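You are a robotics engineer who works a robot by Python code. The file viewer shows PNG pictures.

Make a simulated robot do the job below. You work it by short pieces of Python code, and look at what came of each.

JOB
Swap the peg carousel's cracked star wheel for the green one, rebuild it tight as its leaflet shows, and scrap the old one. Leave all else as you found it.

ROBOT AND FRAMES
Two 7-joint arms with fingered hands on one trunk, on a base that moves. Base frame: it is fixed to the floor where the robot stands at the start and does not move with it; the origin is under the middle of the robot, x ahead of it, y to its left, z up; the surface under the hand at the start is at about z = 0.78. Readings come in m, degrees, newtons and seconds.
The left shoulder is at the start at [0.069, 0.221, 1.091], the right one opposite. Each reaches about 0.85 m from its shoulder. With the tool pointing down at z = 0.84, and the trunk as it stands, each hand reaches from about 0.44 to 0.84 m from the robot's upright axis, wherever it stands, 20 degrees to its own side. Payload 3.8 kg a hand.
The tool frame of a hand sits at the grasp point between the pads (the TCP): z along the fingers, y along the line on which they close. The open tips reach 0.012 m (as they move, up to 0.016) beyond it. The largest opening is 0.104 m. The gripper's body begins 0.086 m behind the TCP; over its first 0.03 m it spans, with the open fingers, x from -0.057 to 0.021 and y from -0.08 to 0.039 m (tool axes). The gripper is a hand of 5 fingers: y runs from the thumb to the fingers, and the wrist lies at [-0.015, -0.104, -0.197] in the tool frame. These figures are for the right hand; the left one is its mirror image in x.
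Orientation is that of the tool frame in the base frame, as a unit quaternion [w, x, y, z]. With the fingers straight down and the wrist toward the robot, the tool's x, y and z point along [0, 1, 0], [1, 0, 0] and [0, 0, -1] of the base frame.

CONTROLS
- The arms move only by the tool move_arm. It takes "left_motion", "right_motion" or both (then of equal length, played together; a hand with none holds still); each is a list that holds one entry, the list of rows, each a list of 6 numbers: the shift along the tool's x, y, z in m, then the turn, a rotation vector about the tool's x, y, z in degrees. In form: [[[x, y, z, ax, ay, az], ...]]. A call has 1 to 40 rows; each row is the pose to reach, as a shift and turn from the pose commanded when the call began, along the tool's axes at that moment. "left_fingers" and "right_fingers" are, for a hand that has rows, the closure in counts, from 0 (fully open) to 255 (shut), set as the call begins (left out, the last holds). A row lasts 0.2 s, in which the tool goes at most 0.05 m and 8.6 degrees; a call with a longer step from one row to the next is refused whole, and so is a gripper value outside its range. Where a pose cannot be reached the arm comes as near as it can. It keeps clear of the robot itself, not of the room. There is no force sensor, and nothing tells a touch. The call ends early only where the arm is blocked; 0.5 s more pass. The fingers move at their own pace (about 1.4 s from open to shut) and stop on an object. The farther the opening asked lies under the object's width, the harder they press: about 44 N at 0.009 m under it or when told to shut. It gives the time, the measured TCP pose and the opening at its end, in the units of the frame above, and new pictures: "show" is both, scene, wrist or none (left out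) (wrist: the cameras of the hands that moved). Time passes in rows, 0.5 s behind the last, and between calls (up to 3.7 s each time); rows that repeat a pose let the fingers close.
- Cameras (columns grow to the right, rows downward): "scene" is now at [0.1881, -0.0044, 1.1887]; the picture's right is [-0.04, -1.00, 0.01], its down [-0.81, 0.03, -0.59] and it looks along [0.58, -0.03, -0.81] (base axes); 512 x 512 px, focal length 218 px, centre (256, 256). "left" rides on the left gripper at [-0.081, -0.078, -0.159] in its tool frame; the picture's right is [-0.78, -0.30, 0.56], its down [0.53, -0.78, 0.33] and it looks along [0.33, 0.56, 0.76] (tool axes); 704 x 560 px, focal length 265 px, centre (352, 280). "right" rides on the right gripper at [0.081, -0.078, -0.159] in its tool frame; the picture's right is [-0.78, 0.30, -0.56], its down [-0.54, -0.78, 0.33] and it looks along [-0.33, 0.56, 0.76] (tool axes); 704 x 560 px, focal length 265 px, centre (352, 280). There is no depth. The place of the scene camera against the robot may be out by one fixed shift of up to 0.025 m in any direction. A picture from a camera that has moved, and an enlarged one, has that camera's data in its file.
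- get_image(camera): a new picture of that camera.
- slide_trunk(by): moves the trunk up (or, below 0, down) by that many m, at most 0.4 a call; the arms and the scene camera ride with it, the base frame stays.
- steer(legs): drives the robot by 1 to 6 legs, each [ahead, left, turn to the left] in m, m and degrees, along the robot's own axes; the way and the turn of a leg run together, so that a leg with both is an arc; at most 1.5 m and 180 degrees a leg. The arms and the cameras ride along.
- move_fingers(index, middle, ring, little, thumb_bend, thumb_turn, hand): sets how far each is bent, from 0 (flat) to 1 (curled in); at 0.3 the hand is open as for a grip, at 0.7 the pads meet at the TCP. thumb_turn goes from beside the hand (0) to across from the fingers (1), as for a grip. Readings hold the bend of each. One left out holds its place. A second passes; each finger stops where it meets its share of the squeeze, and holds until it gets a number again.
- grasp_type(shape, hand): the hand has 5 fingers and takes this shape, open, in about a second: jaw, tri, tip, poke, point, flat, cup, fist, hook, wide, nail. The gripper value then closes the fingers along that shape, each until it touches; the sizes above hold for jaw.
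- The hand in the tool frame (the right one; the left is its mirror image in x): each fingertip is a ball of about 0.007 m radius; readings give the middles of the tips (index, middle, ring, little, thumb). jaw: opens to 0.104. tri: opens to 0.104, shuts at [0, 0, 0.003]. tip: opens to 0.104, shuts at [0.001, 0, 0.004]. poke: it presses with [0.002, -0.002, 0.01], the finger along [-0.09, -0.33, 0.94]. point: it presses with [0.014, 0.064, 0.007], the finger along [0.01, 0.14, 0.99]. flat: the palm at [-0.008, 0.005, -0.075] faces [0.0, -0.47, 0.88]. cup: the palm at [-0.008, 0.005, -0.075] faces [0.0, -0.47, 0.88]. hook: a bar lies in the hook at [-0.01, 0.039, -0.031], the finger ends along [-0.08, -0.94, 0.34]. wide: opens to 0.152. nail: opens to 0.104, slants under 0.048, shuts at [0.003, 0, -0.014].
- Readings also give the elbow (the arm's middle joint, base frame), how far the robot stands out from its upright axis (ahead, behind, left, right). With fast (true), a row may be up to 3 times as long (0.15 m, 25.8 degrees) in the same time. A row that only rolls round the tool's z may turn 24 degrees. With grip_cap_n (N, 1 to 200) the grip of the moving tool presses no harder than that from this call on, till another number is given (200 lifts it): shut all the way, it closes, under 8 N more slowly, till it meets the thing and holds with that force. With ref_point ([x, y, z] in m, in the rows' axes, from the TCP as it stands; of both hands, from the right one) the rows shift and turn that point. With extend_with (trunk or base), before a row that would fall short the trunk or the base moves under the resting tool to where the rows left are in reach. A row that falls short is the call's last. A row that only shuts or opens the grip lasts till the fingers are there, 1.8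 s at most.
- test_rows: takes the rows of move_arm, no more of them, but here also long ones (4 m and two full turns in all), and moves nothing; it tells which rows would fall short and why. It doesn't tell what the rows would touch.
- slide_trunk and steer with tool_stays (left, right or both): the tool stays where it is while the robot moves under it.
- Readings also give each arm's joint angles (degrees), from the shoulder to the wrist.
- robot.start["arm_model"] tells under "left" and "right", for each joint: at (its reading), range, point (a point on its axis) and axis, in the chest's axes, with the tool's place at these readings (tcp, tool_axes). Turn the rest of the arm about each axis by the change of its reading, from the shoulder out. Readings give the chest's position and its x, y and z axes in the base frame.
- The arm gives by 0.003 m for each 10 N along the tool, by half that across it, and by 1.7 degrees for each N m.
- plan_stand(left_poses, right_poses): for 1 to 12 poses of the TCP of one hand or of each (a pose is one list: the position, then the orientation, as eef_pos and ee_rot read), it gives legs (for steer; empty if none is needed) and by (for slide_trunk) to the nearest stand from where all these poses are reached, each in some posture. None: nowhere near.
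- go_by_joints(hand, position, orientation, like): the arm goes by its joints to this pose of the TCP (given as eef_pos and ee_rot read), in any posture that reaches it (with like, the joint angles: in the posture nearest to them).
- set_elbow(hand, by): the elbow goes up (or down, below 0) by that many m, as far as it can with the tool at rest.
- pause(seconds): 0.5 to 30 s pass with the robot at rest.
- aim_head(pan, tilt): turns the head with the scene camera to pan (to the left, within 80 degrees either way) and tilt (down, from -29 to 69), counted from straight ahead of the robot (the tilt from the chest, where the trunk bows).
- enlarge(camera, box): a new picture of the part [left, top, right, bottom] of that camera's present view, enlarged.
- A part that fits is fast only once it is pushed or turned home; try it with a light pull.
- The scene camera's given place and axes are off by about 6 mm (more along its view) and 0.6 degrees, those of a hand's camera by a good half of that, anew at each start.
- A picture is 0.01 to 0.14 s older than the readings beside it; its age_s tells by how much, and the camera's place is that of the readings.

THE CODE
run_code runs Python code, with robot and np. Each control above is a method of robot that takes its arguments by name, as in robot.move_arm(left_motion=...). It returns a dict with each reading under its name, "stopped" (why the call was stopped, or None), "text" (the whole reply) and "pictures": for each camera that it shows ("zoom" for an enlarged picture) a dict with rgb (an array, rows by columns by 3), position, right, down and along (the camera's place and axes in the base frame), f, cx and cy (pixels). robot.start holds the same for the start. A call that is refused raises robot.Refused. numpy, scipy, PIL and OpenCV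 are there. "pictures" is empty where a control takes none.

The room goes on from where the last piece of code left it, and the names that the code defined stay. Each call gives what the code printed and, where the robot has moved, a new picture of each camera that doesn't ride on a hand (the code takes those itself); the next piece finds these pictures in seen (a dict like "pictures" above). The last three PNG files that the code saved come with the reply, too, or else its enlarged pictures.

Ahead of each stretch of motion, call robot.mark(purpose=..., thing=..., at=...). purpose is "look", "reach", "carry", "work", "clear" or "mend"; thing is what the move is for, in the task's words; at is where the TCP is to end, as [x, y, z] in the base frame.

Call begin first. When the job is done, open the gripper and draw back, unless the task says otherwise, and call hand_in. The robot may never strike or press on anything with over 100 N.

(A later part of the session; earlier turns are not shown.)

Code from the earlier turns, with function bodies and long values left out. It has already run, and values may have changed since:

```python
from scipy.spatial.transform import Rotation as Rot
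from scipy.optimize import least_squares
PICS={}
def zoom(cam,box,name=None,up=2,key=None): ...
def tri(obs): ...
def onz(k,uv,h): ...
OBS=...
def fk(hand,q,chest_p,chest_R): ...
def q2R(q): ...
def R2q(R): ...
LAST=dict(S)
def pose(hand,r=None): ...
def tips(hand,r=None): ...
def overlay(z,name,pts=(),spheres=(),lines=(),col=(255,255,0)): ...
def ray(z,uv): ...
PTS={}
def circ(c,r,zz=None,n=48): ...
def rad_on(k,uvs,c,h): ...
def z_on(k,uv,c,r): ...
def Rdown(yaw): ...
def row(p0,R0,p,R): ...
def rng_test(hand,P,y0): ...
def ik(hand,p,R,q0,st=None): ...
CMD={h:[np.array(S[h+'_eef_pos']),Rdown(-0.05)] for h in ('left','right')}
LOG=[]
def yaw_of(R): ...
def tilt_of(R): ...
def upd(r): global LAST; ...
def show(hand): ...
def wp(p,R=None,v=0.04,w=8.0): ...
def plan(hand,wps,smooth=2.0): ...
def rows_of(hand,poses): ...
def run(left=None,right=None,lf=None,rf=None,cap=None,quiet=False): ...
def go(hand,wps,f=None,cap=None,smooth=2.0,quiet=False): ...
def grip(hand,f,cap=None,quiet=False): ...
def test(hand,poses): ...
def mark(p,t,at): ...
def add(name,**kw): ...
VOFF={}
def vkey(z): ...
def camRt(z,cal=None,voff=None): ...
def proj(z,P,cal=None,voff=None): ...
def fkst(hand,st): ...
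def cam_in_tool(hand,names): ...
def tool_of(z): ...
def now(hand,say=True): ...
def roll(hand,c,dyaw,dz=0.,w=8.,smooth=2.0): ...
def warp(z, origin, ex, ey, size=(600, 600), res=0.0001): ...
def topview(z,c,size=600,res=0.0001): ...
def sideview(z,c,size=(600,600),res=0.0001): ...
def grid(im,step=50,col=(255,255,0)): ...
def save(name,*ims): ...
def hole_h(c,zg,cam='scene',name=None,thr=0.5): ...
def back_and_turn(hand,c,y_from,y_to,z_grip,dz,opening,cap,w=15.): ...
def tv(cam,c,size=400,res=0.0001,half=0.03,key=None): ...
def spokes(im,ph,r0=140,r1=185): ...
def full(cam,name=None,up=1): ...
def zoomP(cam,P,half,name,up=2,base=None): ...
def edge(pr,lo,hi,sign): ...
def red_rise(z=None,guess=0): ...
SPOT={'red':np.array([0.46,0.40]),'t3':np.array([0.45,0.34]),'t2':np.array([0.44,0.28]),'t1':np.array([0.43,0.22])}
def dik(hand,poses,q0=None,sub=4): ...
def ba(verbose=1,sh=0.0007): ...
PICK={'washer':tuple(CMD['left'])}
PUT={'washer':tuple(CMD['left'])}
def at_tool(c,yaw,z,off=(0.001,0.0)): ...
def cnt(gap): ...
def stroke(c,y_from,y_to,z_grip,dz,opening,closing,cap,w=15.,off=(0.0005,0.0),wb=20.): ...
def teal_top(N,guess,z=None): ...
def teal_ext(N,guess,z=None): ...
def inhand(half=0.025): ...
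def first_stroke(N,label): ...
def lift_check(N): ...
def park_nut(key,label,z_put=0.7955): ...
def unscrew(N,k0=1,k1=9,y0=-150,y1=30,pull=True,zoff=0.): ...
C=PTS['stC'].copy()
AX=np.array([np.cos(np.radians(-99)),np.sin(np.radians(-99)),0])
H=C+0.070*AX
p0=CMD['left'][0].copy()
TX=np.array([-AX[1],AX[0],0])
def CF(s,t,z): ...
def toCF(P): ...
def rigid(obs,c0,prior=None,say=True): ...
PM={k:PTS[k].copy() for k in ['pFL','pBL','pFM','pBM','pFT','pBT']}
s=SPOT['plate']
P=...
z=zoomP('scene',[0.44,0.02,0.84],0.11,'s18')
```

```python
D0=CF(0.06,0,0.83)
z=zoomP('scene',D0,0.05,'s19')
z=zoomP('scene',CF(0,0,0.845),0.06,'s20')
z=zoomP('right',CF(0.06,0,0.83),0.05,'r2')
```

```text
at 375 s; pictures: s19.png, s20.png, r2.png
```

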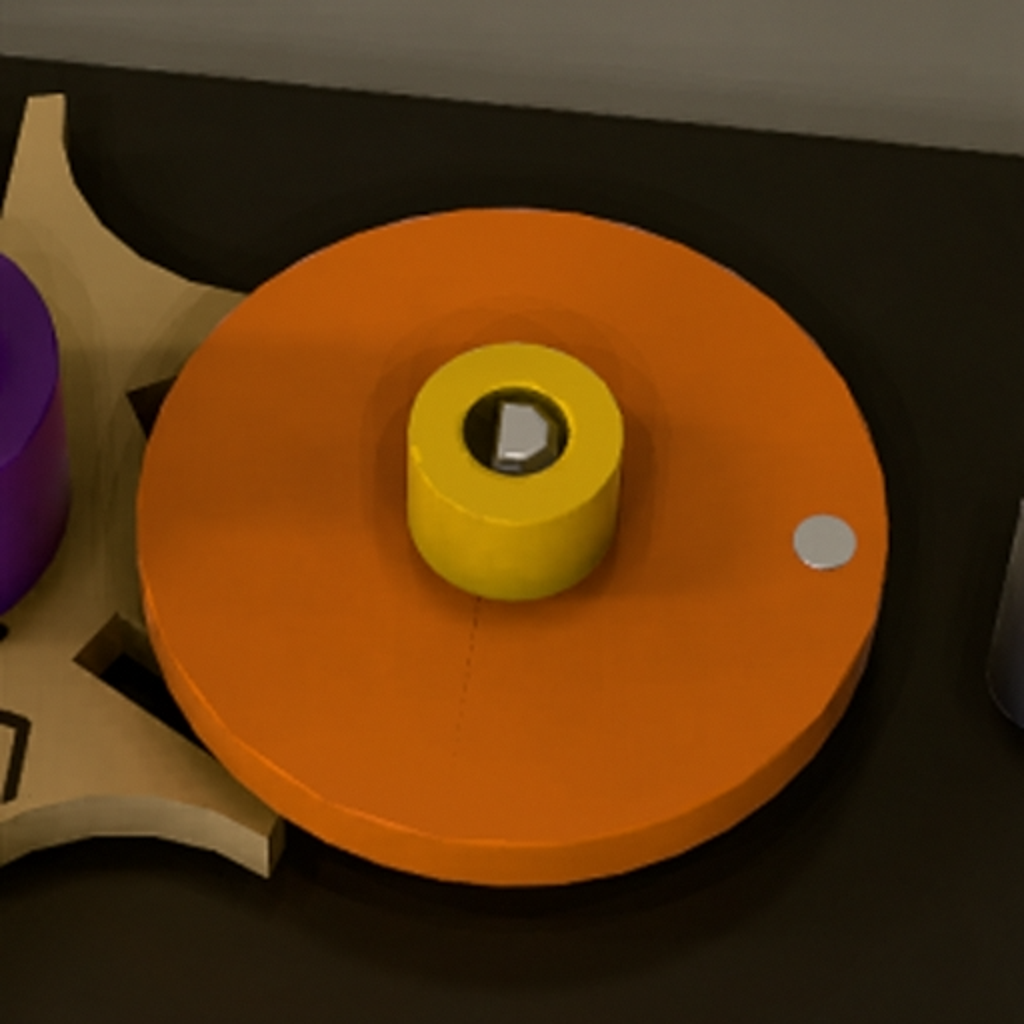

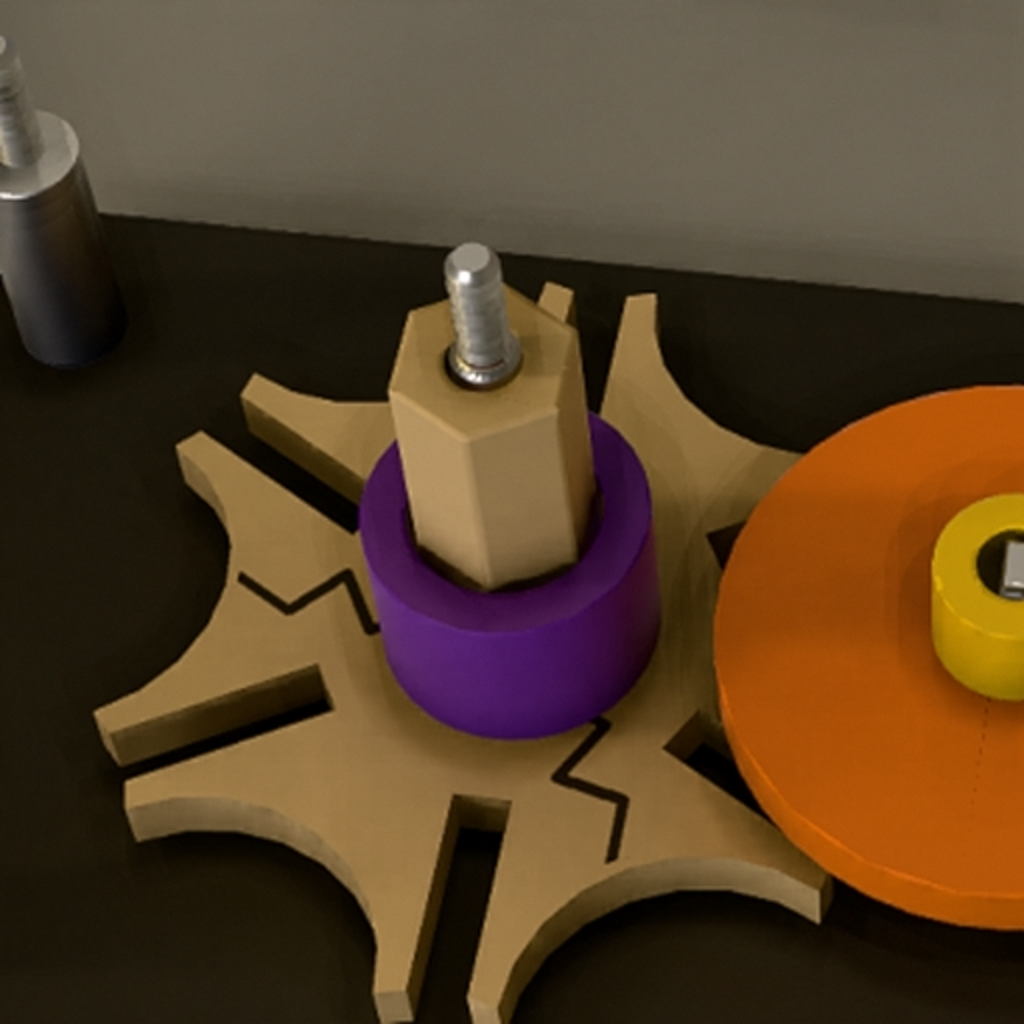

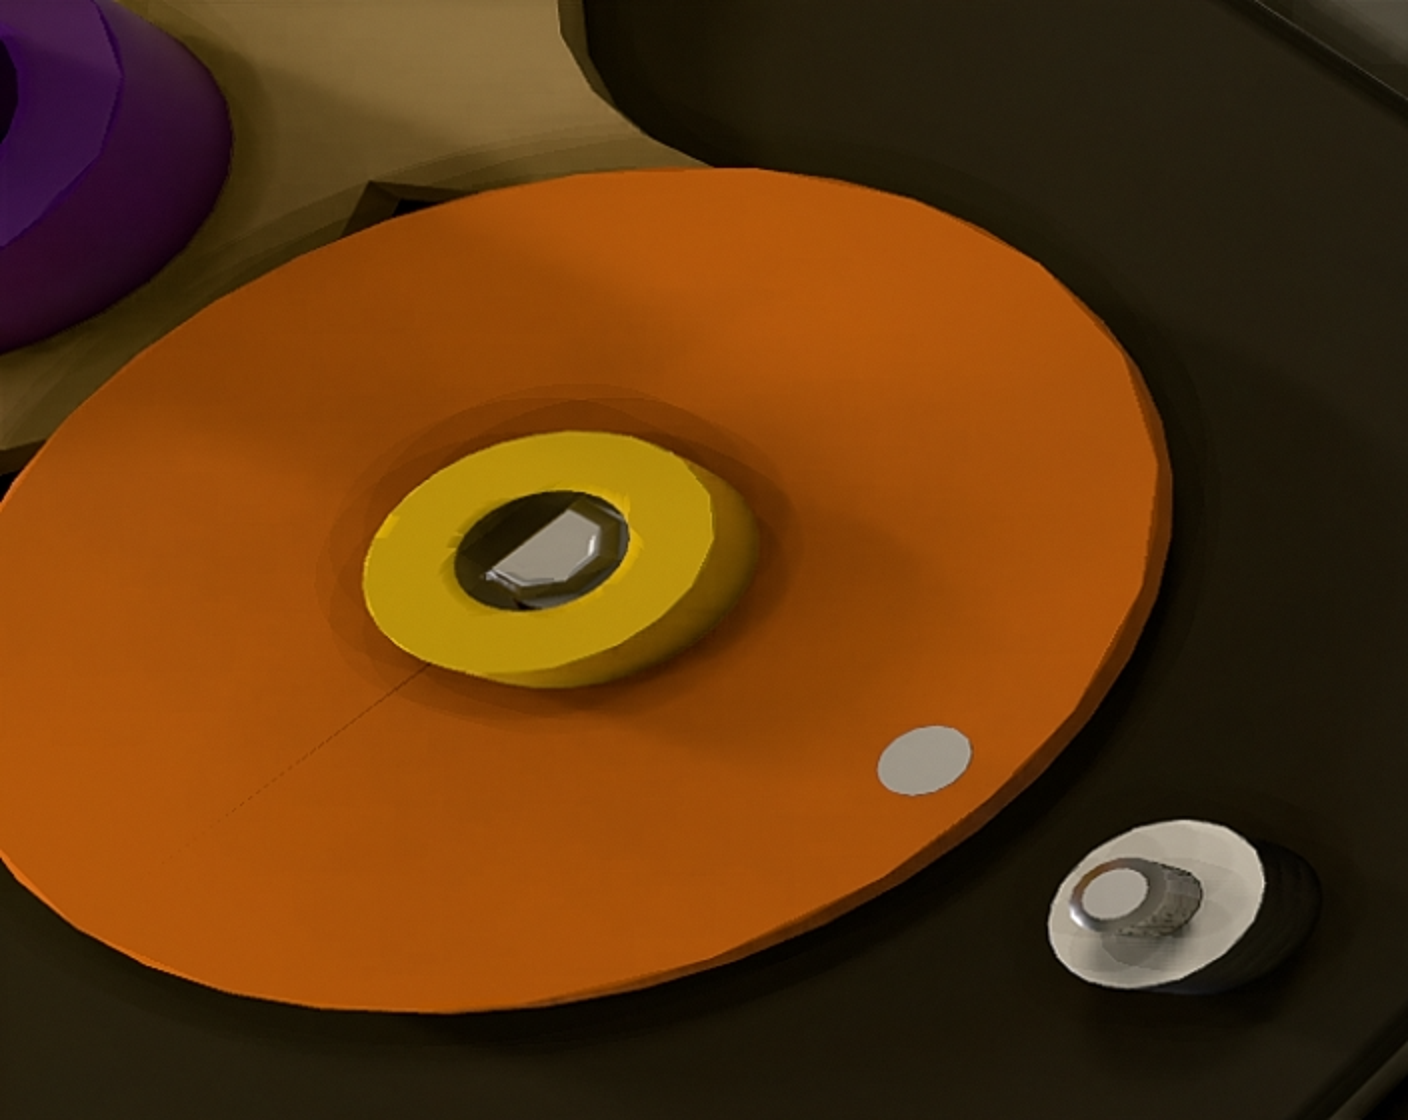

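```python
add('r2',stR=(1115,893)); add('s20',stC=(473,257))
Y,e=tri([('s19',(516,430)),('r2',(542,550))]); print('yellow top',toCF(Y),e)
PIN,e=tri([('s19',(825,541)),('r2',(925,760))]); print('pin top',toCF(PIN),e)
print('stR check',toCF(tri([('s18',(956,500)),('r2',(1115,893))])[0]))
print('yellow r',rad_on('s19',[(408,432),(623,434),(516,342),(516,525)],Y,Y[2]),'hole',rad_on('s19',[(463,430),(569,430)],Y,Y[2]))
print('yellow bottom',z_on('s19',(514,600),Y,0.0095))
pts=np.array([onz('s19',uv,PIN[2]) for uv in [(137,520),(888,525),(515,208),(510,846),(230,310),(800,330),(280,775),(760,760)]])
def fitc(pts):
    s=least_squares(lambda x:np.linalg.norm(pts[:,:2]-x[:2],axis=1)-x[2],[*pts[:,:2].mean(0),0.01]); return s.x,np.abs(s.fun).max()
c,e=fitc(pts); print('orange',toCF([c[0],c[1],PIN[2]]),c[2],e); print('orange bottom',z_on('s19',(510,885),np.array([c[0],c[1],0]),c[2]))
for h in (0.843,0.845,0.847):
    pts=np.array([onz('s20',uv,h) for uv in [(360,520),(652,510),(500,633),(600,418),(395,443),(400,600),(615,590)]]); c,e=fitc(pts); print('purple',toCF([c[0],c[1],h]),c[2],e)
print('purple bottom',z_on('s20',(520,739),C,0.016))
for h in (0.818,0.820,0.822):
    S_=np.array([toCF(onz('s20',uv,h)) for uv in [(453,794),(511,800),(318,664),(333,710),(664,748),(699,710),(707,534)]]); print(h,np.linalg.norm(S_[:,:2],axis=1).round(4),np.degrees(np.arctan2(S_[:,1],S_[:,0])).round(1))
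for h in (0.872,0.874):
    S_=np.array([toCF(onz('s20',uv,h)) for uv in [(389,393),(467,440),(557,410),(577,331),(410,310)]]); print('hex',h,np.linalg.norm(S_[:,:2],axis=1).round(4),np.degrees(np.arctan2(S_[:,1],S_[:,0])).round(1))
for h in (0.811,0.813): print(h,[toCF(onz('s18',uv,h)).round(4) for uv in [(1010,422),(1004,918),(178,339)]])
G=np.array([PTS['g%d'%i] for i in range(1,9)]); g0=PTS['gTop']; print('green',np.linalg.norm((G-g0)[:,:2],axis=1),np.degrees(np.arctan2((G-g0)[:,1],(G-g0)[:,0])),G[:,2].mean(),g0)
```

```text
yellow top [ 0.0601 -0.0006  0.845 ] [0.1, 0.1]
pin top [ 0.0904 -0.0006  0.8312] [0.1, 0.1]
stR check [ 0.115  -0.0003  0.866 ]
yellow r [10.0286 10.1447  9.936  10.5683] hole [4.868  5.0771]
yellow bottom 0.8298687180291466
orange [ 0.0601 -0.0009  0.8312] 0.03603326809502186 0.0005117460977518765
orange bottom 0.8230982327413832
purple [-0.0007  0.0006  0.843 ] 0.017108176971229006 0.00014571506848888582
purple [-0.0002 -0.0007  0.845 ] 0.01701275416467763 0.00014490232611878706
purple [ 0.0002 -0.002   0.847 ] 0.016917331358121585 0.00014408958372296235
purple bottom 0.818539904053788
0.818 [0.0245 0.0241 0.0259 0.0258 0.0243 0.0244 0.0259] [-101.2  -84.6 -161.9 -146.3  -37.4  -21.5   40.3]
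0.82 [0.0255 0.0253 0.0259 0.026  0.0252 0.0251 0.0253] [ -99.9  -84.  -159.  -143.6  -39.   -23.8   37.6]
0.822 [0.0266 0.0264 0.0258 0.0264 0.0262 0.0258 0.0247] [ -98.6  -83.5 -156.2 -141.   -40.6  -25.9   34.8]
hex 0.872 [0.0114 0.0097 0.0095 0.0109 0.0127] [-157.2  -94.3  -27.8   37.4  145.3]
hex 0.874 [0.0116 0.011  0.0105 0.0105 0.0115] [-149.8  -91.4  -33.5   29.7  149.9]
0.811 [array([0.1342, 0.0628, 0.811 ]), array([ 0.1341, -0.0651,  0.811 ]), array([-0.0714,  0.063 ,  0.811 ])]
0.813 [array([0.1339, 0.0613, 0.813 ]), array([ 0.1337, -0.066 ,  0.813 ]), array([-0.0706,  0.0614,  0.813 ])]
green [0.0254 0.0255 0.0253 0.0252 0.0253 0.0252 0.0255 0.0255] [ 154.359   170.1448   93.9821  109.6162   33.8423   49.544  -145.5297 -129.8984] 0.7879848444431601 [ 0.6723 -0.1727  0.8419]
at 375 s; pictures: none, as the robot has not moved
```

```python
DS=CF(0.060,-0.0003,0.843)
mark('clear','top plate',[s[0],s[1],0.84])
grip('left',172,quiet=True)
py=at_tool(DS,-140,0.8422,(0.0003,0))
mark('reach','yellow spacer',py)
P=plan('left',[wp([s[0],s[1],0.84],-99,v=0.02),wp([0.51,0.16,0.925],-112),wp([py[0],py[1]+0.005,0.925],-140),wp([py[0],py[1],0.875],-140,v=0.025)])
test('left',P)
run(left=P); print(LAST['left_joint angles'])
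z=zoomP('scene',[0.565,0.29,0.785],0.16,None); PICS['s_plate']=z
z=zoomP('left',CF(0.04,0,0.84),0.08,'l15')
overlay(z,'l15',pts=[PTS['stC'],PTS['stR'],PTS['stFL'],CF(0.06,-0.0003,0.845),CF(0.0904,-0.0003,0.8312)])
z=zoomP('scene',CF(0.04,0,0.87),0.08,'a',up=1.5)
```

```text
every row is in reach
left t 380.6 p [ 0.4319 -0.0179  0.8773] yaw -140.0 err mm [ 1.4 -1.3  2.3] deg [0.05 0.1  0.05] gap 0.0342 
[103.9, 24.5, -95.5, 87.5, 128.9, -78.7, -82.3]
at 381 s; pictures: scene, l15.png, a.png
```

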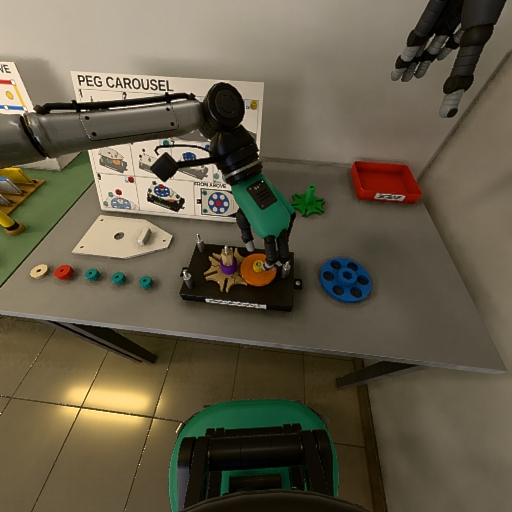

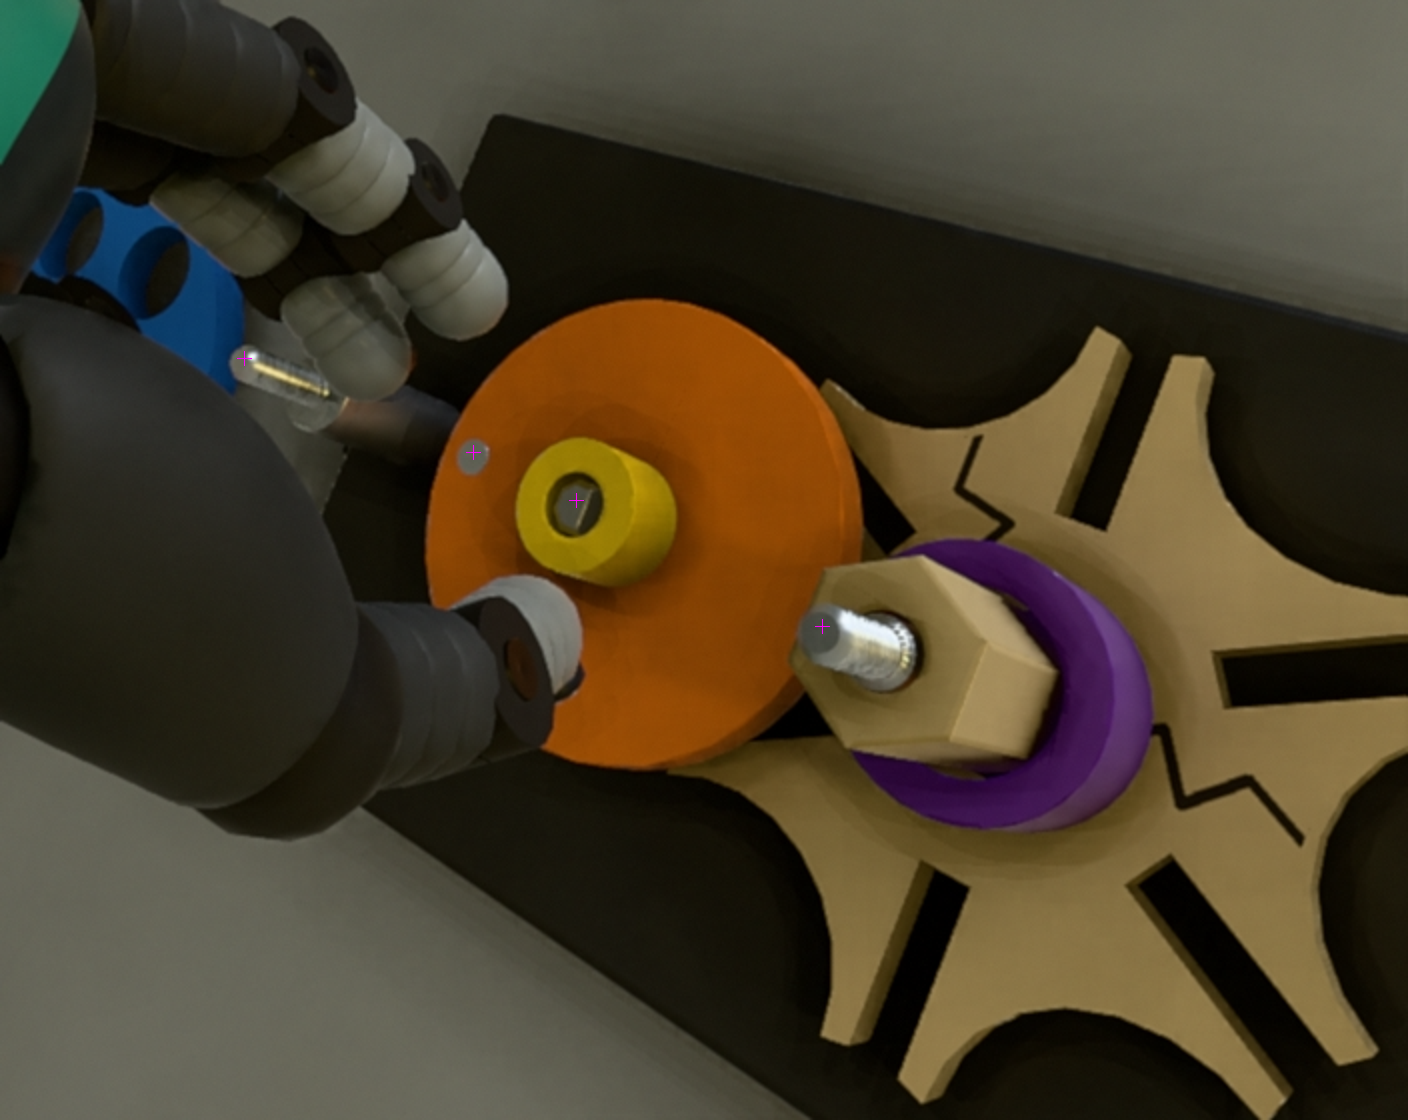

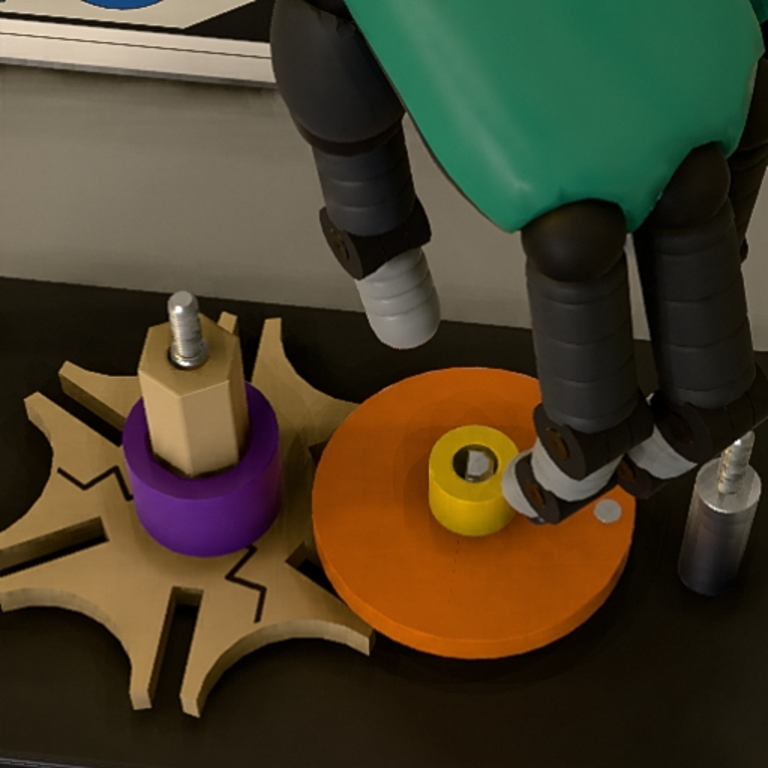

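```python
def locate(z,obs,say=True):
    """true tool pose from known points in a hand picture (translation only)"""
    def f(x):
        R,t=camRt(z,voff={}); vo={vkey(z):np.concatenate([np.zeros(3),z['_R'].T@x])}
        return np.concatenate([(proj(z,P,None,vo)-np.array(uv))/(z['f']*z['up'])/0.0008 for P,uv in obs]+[x/0.001])
    s=least_squares(f,np.zeros(3),x_scale=0.001)
    VOFF[vkey(z)]=np.concatenate([np.zeros(3),z['_R'].T@s.x])
    p,R=tool_of(z); p=p+s.x
    if say: print('cam corr',(s.x*1000).round(2),'rms',np.sqrt(np.mean(s.fun**2)).round(2),'true-cmd',((p-z['cmd'][0])*1000).round(2),np.degrees(Rot.from_matrix(R@z['cmd'][1].T).as_rotvec()).round(2))
    return p,R
locate(PICS['l15'],[(PTS['stC'],(819,627)),(PTS['stR'],(240,362)),(CF(0.0904,-0.0004,0.8312),(473,457)),(CF(0.06,-0.0004,0.845),(575,504))])
locate(PICS['l14'],[(PTS['stC'],(627,757)),(PTS['pFT'],(598,162)),(PTS['pFM'],(942,383)),(PTS['pBM'],(449,644))])
locate(PICS['l8'],[(PTS[k],uv) for k in OBS for n,uv in OBS[k] if n=='l8'])
print([(round(l[2]['time_s']),((np.array(l[2]['left_eef_pos'])-l[1][0])*1000).round(1).tolist()) for l in LOG[-14:]])
```

```text
cam corr [-0.4   0.36  0.1 ] rms 1.38 true-cmd [ 1.14 -0.96  1.03] [0.05 0.14 0.08]
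cam corr [-0.13  0.77 -0.02] rms 2.35 true-cmd [-0.02 -1.7   1.55] [-0.13 -0.06 -0.08]
cam corr [0.31 1.32 0.38] rms 1.49 true-cmd [ 0.08  0.36 -0.19] [ 0.25 -0.03  0.23]
[(342, [1.8, 0.1, 1.2]), (346, [1.9, -0.7, 1.8]), (350, [0.4, 0.5, 1.1]), (354, [0.8, -0.7, 0.8]), (358, [0.3, 0.1, 2.2]), (361, [0.9, -1.3, 2.2]), (362, [1.1, -1.3, 1.7]), (367, [0.6, -2.1, 2.3]), (367, [2.0, -0.9, 3.6]), (369, [2.3, -1.4, 2.4]), (371, [0.3, 0.2, 0.8]), (375, [1.8, 1.3, 1.5]), (377, [2.0, 1.4, 1.1]), (381, [1.4, -1.3, 2.3])]
at 381 s; pictures: none, as the robot has not moved
```

```python
def resync(h,d):
    CMD[h][0]=CMD[h][0]+np.array(d)
    if h=='left':
        for k in PUT: PUT[k]=(PUT[k][0]+np.array(d),PUT[k][1])
resync('left',[0.0009,-0.0006,0.0011])
def close(hand,f,cap,extra=2):
    r=run(**{hand:[tuple(CMD[hand])]*(1+extra),hand[0]+'f':f},cap=cap)
    print('  tips',np.array(LAST[hand+'_fingertips'])[[0,1,4]].round(4).tolist()); return r
py=at_tool(DS,-140,0.8428,(0.0003,0))
go('left',[wp(py,-140,v=0.012)],quiet=True)
close('left',224,10,1)
PICK['yellow']=tuple(CMD['left'])
za=inhand(); PICS['y0']=za
SPOT['yellow']=np.array([0.553,-0.035])
mark('carry','yellow spacer',[0.553,-0.035,0.792])
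go('left',[wp(py+[0,0,0.024],None,v=0.008)],smooth=1.5)
zb=inhand(); PICS['y1']=zb
save('a',za['rgb'],zb['rgb'])
z=zoomP('scene',CF(0.06,0,0.845),0.045,'s21')
```

```text
left t 382.9 p [ 0.4314 -0.0156  0.8419] yaw -139.8 err mm [ 0.9  1.  -0.9] deg [0.05 0.1  0.2 ] gap 0.0217 
  tips [[-0.0076, 0.0144, 0.002], [0.0086, 0.0163, 0.0025], [-0.001, -0.0144, 0.002]]
left t 384.9 p [ 0.4305 -0.0165  0.8664] yaw -140.0 err mm [-0.   0.1 -0.4] deg [0.05 0.1  0.05] gap 0.0193
at 385 s; pictures: scene, a.png, s21.png
```

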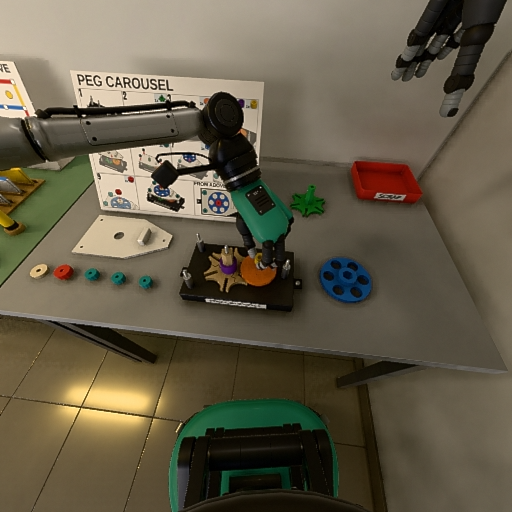

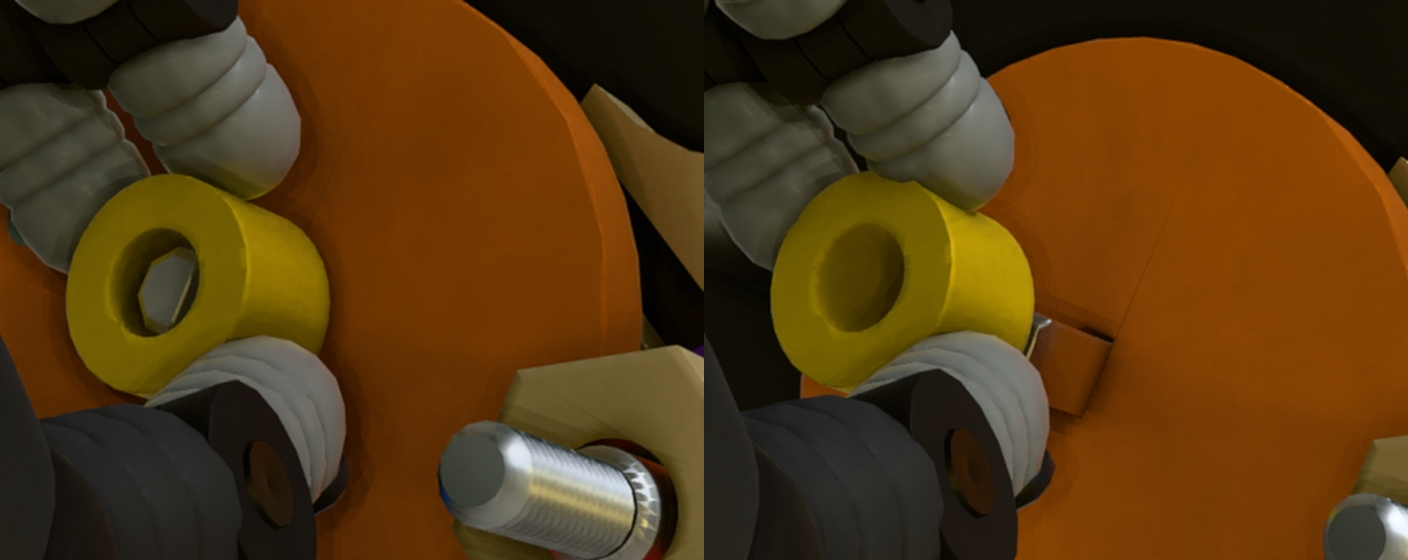

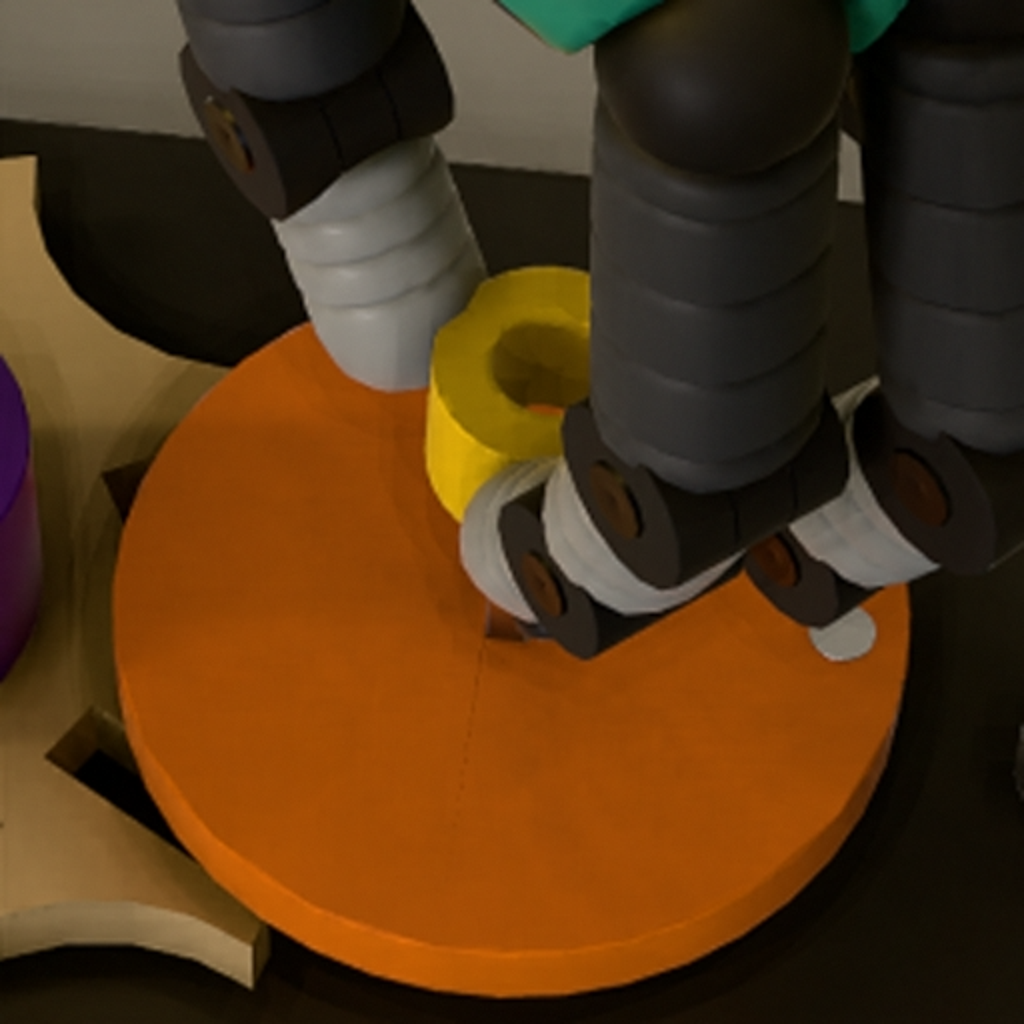

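```python
s=SPOT['yellow']
P=plan('left',[wp([0.48,-0.03,0.872],-132,v=0.03),wp([s[0],s[1],0.85],-100,v=0.03),wp([s[0],s[1],0.80],-100,v=0.018),wp([s[0],s[1],0.7922],-100,v=0.004)])
test('left',P)
run(left=P); PUT['yellow']=tuple(CMD['left']); print(LAST['left_joint angles'])
z=zoomP('scene',[s[0],s[1],0.79],0.05,None)
save('a',grid(sideview(z,[s[0],s[1],0.7945],(700,560))),inhand()['rgb'])
```

```text
every row is in reach
left t 387.8 p [ 0.5534 -0.0352  0.7926] yaw -100.0 err mm [ 0.4 -0.2  0.4] deg [-0.12 -0.1   0.02] gap 0.0195 
[97.2, 18.9, -100.5, 67.5, 124.3, -56.8, -64.9]
at 388 s; pictures: scene, a.png
```

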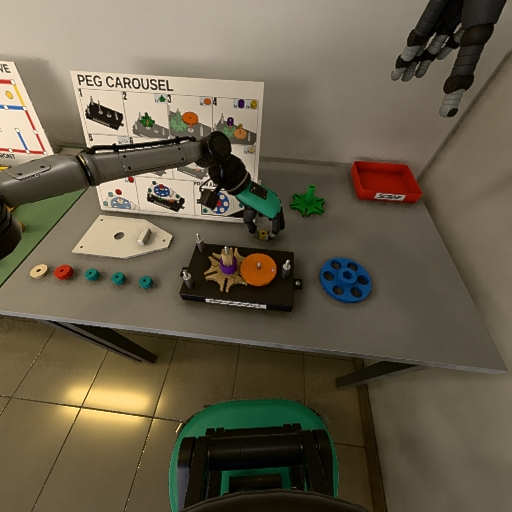

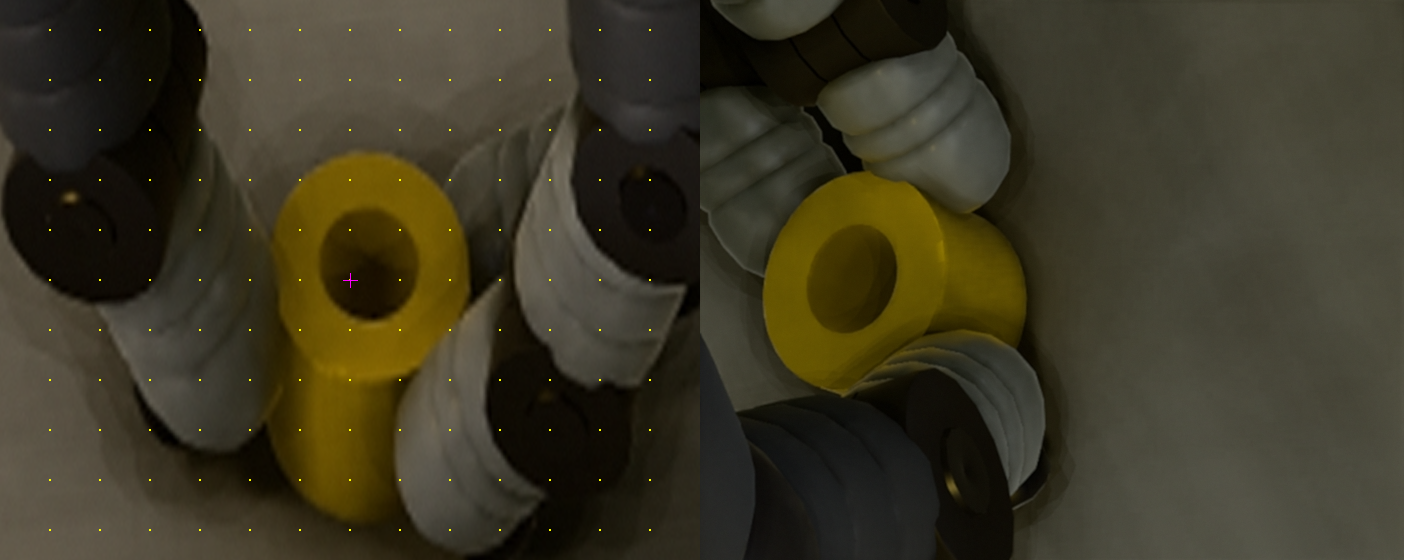

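```python
mark('clear','yellow spacer',[s[0],s[1],0.84])
grip('left',160,quiet=True)
pp=at_tool(C,-100,0.8432,(0.0005,0))
mark('reach','purple spacer',pp)
go('left',[wp([s[0],s[1],0.825],-100,v=0.02)],smooth=1,quiet=True)
P=plan('left',[wp([0.52,-0.012,0.905],-100),wp([pp[0]+0.005,pp[1],0.925],-100,v=0.03),wp([pp[0],pp[1],0.90],-100,v=0.02),wp([pp[0],pp[1],0.86],-100,v=0.016)])
run(left=P,lf=132)
z=zoomP('scene',[s[0],s[1],0.79],0.05,None); PICS['s_yel']=z
z2=zoomP('scene',CF(0.01,0,0.875),0.07,'a')
save('b',grid(sideview(z,[s[0],s[1],0.7945],(700,560))),inhand(0.045)['rgb'])
```

```text
left t 393.2 p [0.4399 0.043  0.8592] yaw -100.0 err mm [-0.   0.6 -0.8] deg [-0.12 -0.1   0.02] gap 0.0481
at 393 s; pictures: scene, a.png, b.png
```

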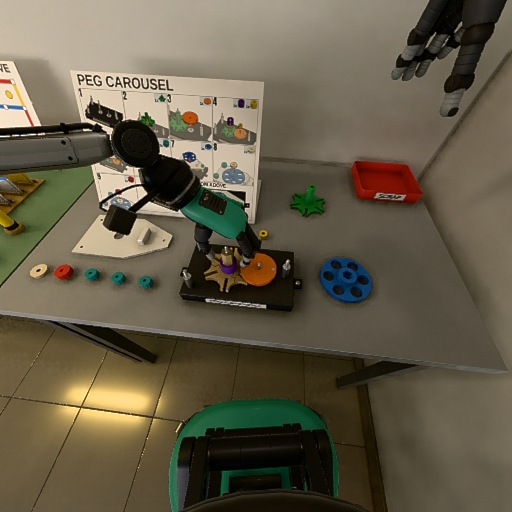

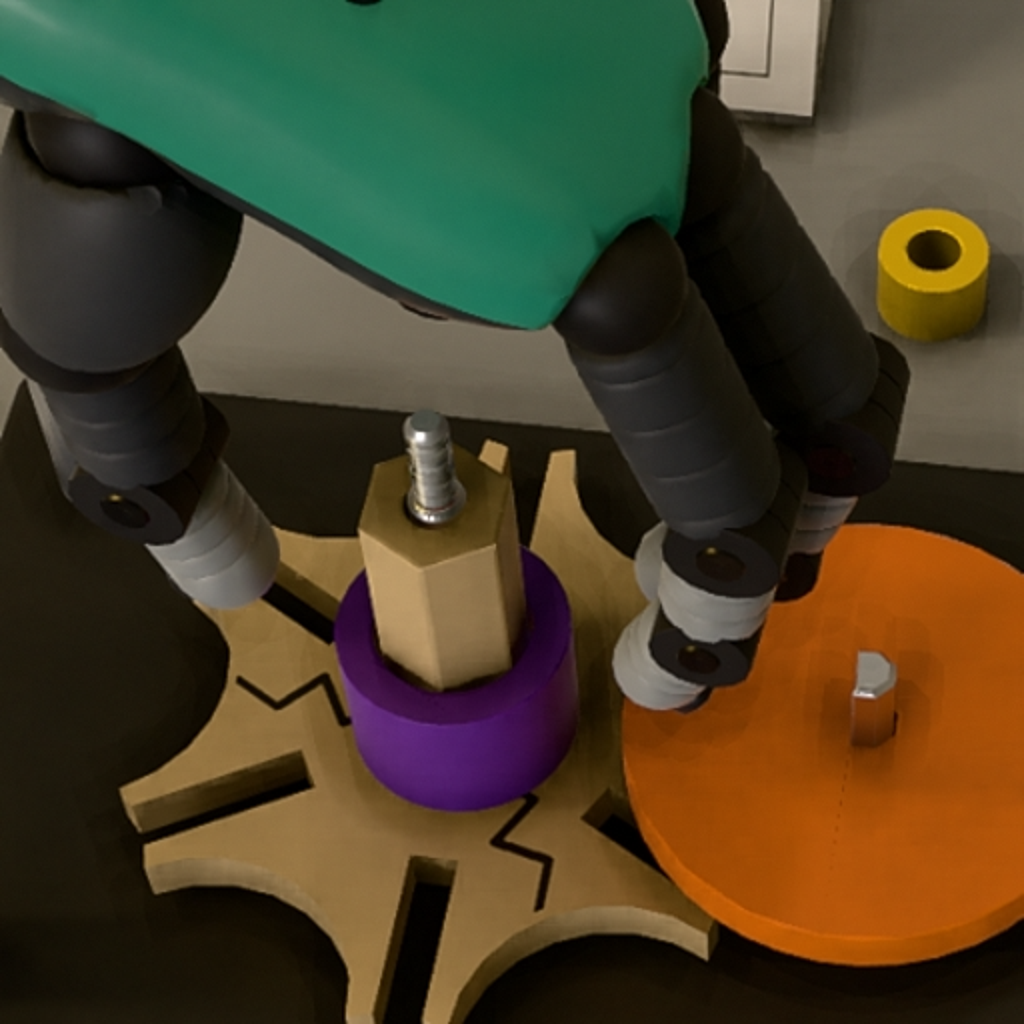

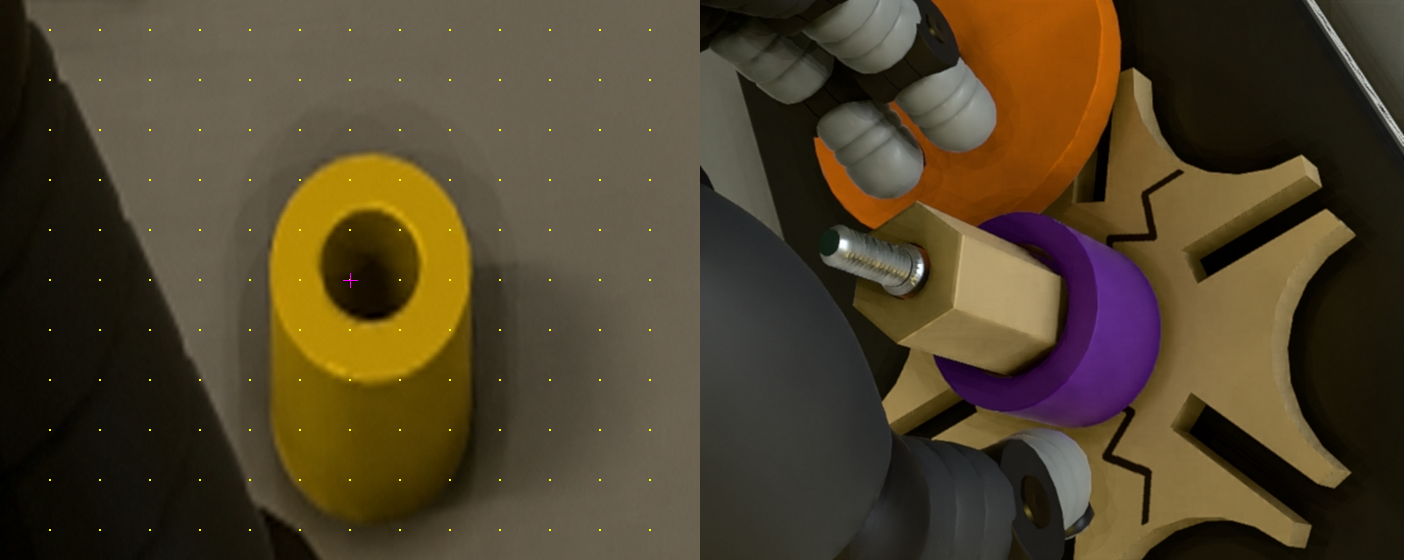

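```python
go('left',[wp(pp,-100,v=0.01)],quiet=True)
close('left',192,12,2)
PICK['purple']=tuple(CMD['left'])
za=inhand(0.035); PICS['p0']=za
SPOT['purple']=np.array([0.562,0.05]); s=SPOT['purple']
mark('carry','purple spacer',[s[0],s[1],0.804])
go('left',[wp(pp+[0,0,0.056],None,v=0.009),wp(pp+[0,0,0.085],None,v=0.014)],smooth=1.5)
zb=inhand(0.035); PICS['p1']=zb
save('a',za['rgb'],zb['rgb'])
z=zoomP('scene',CF(0.02,0,0.87),0.08,'s22')
```

```text
left t 395.8 p [0.4406 0.0427 0.8425] yaw -100.0 err mm [ 0.7  0.3 -0.7] deg [-0.12 -0.1   0.02] gap 0.0307 
  tips [[-0.0088, 0.0221, 0.004], [0.0083, 0.0233, 0.0032], [0.0001, -0.0198, 0.0018]]
left t 398.4 p [0.4392 0.0424 0.9271] yaw -100.0 err mm [-0.7 -0.  -1.1] deg [-0.12 -0.1   0.02] gap 0.0306
at 398 s; pictures: scene, a.png, s22.png
```

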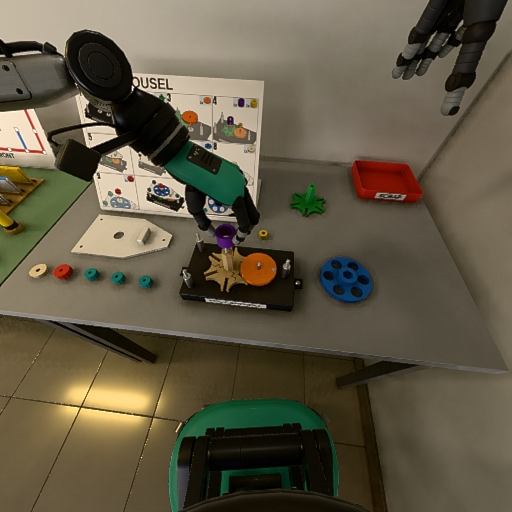

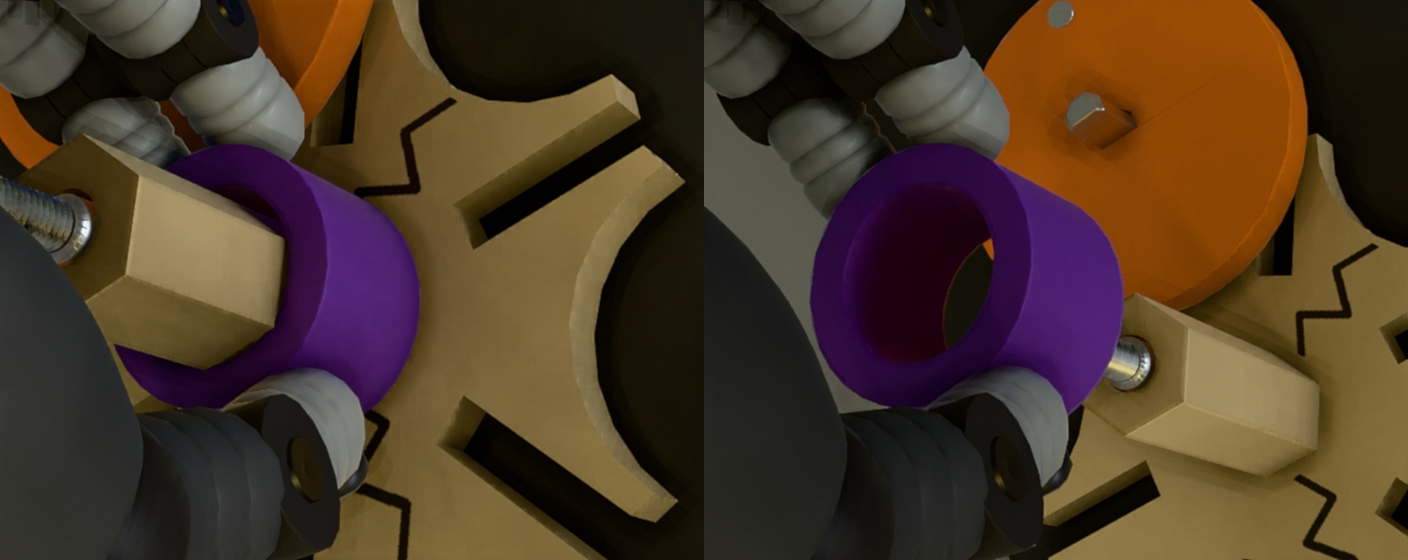

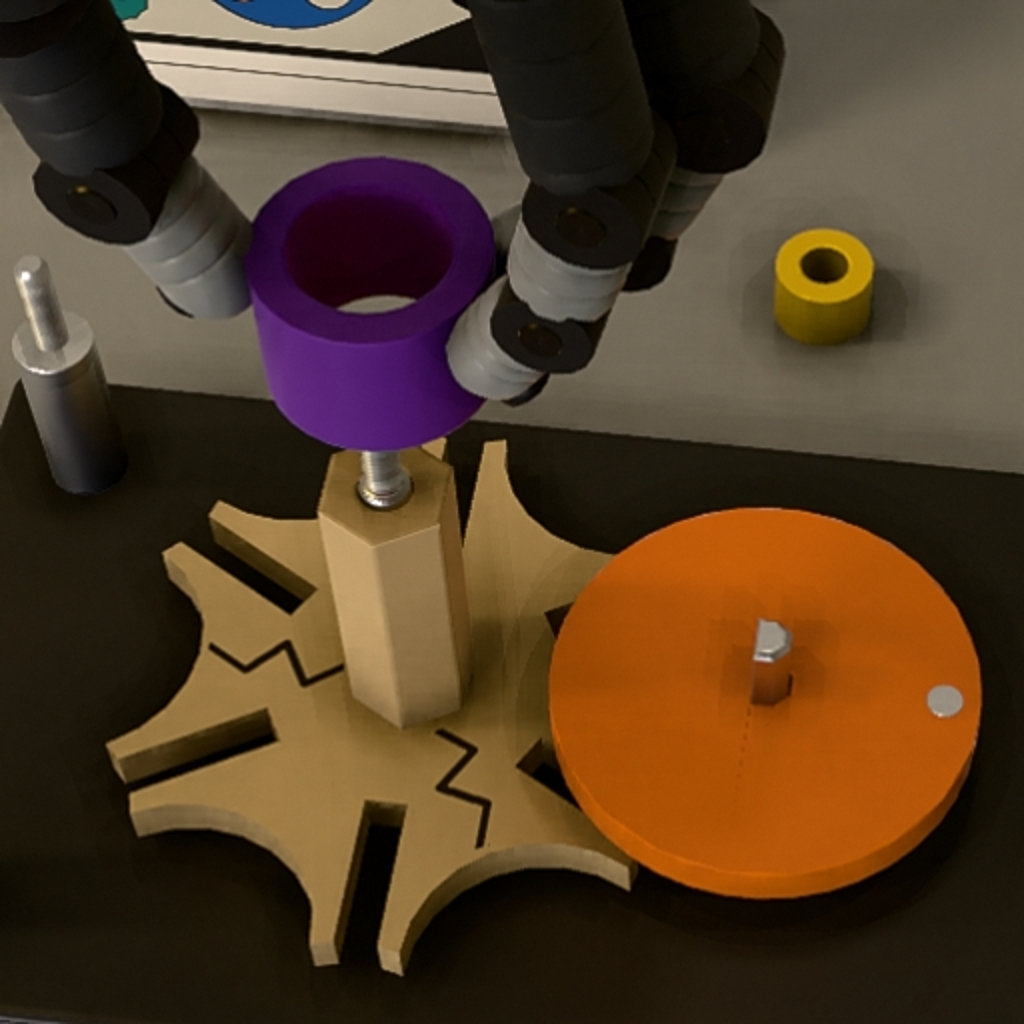

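```python
P=plan('left',[wp([0.48,0.045,0.93],-100,v=0.03),wp([s[0],s[1],0.885],-100,v=0.035),wp([s[0],s[1],0.812],-100,v=0.022),wp([s[0],s[1],0.8038],-100,v=0.004)])
test('left',P)
run(left=P); PUT['purple']=tuple(CMD['left'])
z=zoomP('scene',[s[0],s[1],0.80],0.05,None)
save('a',grid(sideview(z,[s[0],s[1],0.805],(700,560))),inhand(0.035)['rgb'])
z=zoomP('scene',CF(0.06,0,0.835),0.045,'s23')
```

```text
every row is in reach
left t 401.1 p [0.5628 0.0486 0.8026] yaw -100.0 err mm [ 0.8 -1.4 -1.2] deg [-0.12 -0.1   0.02] gap 0.0306
at 401 s; pictures: scene, a.png, s23.png
```

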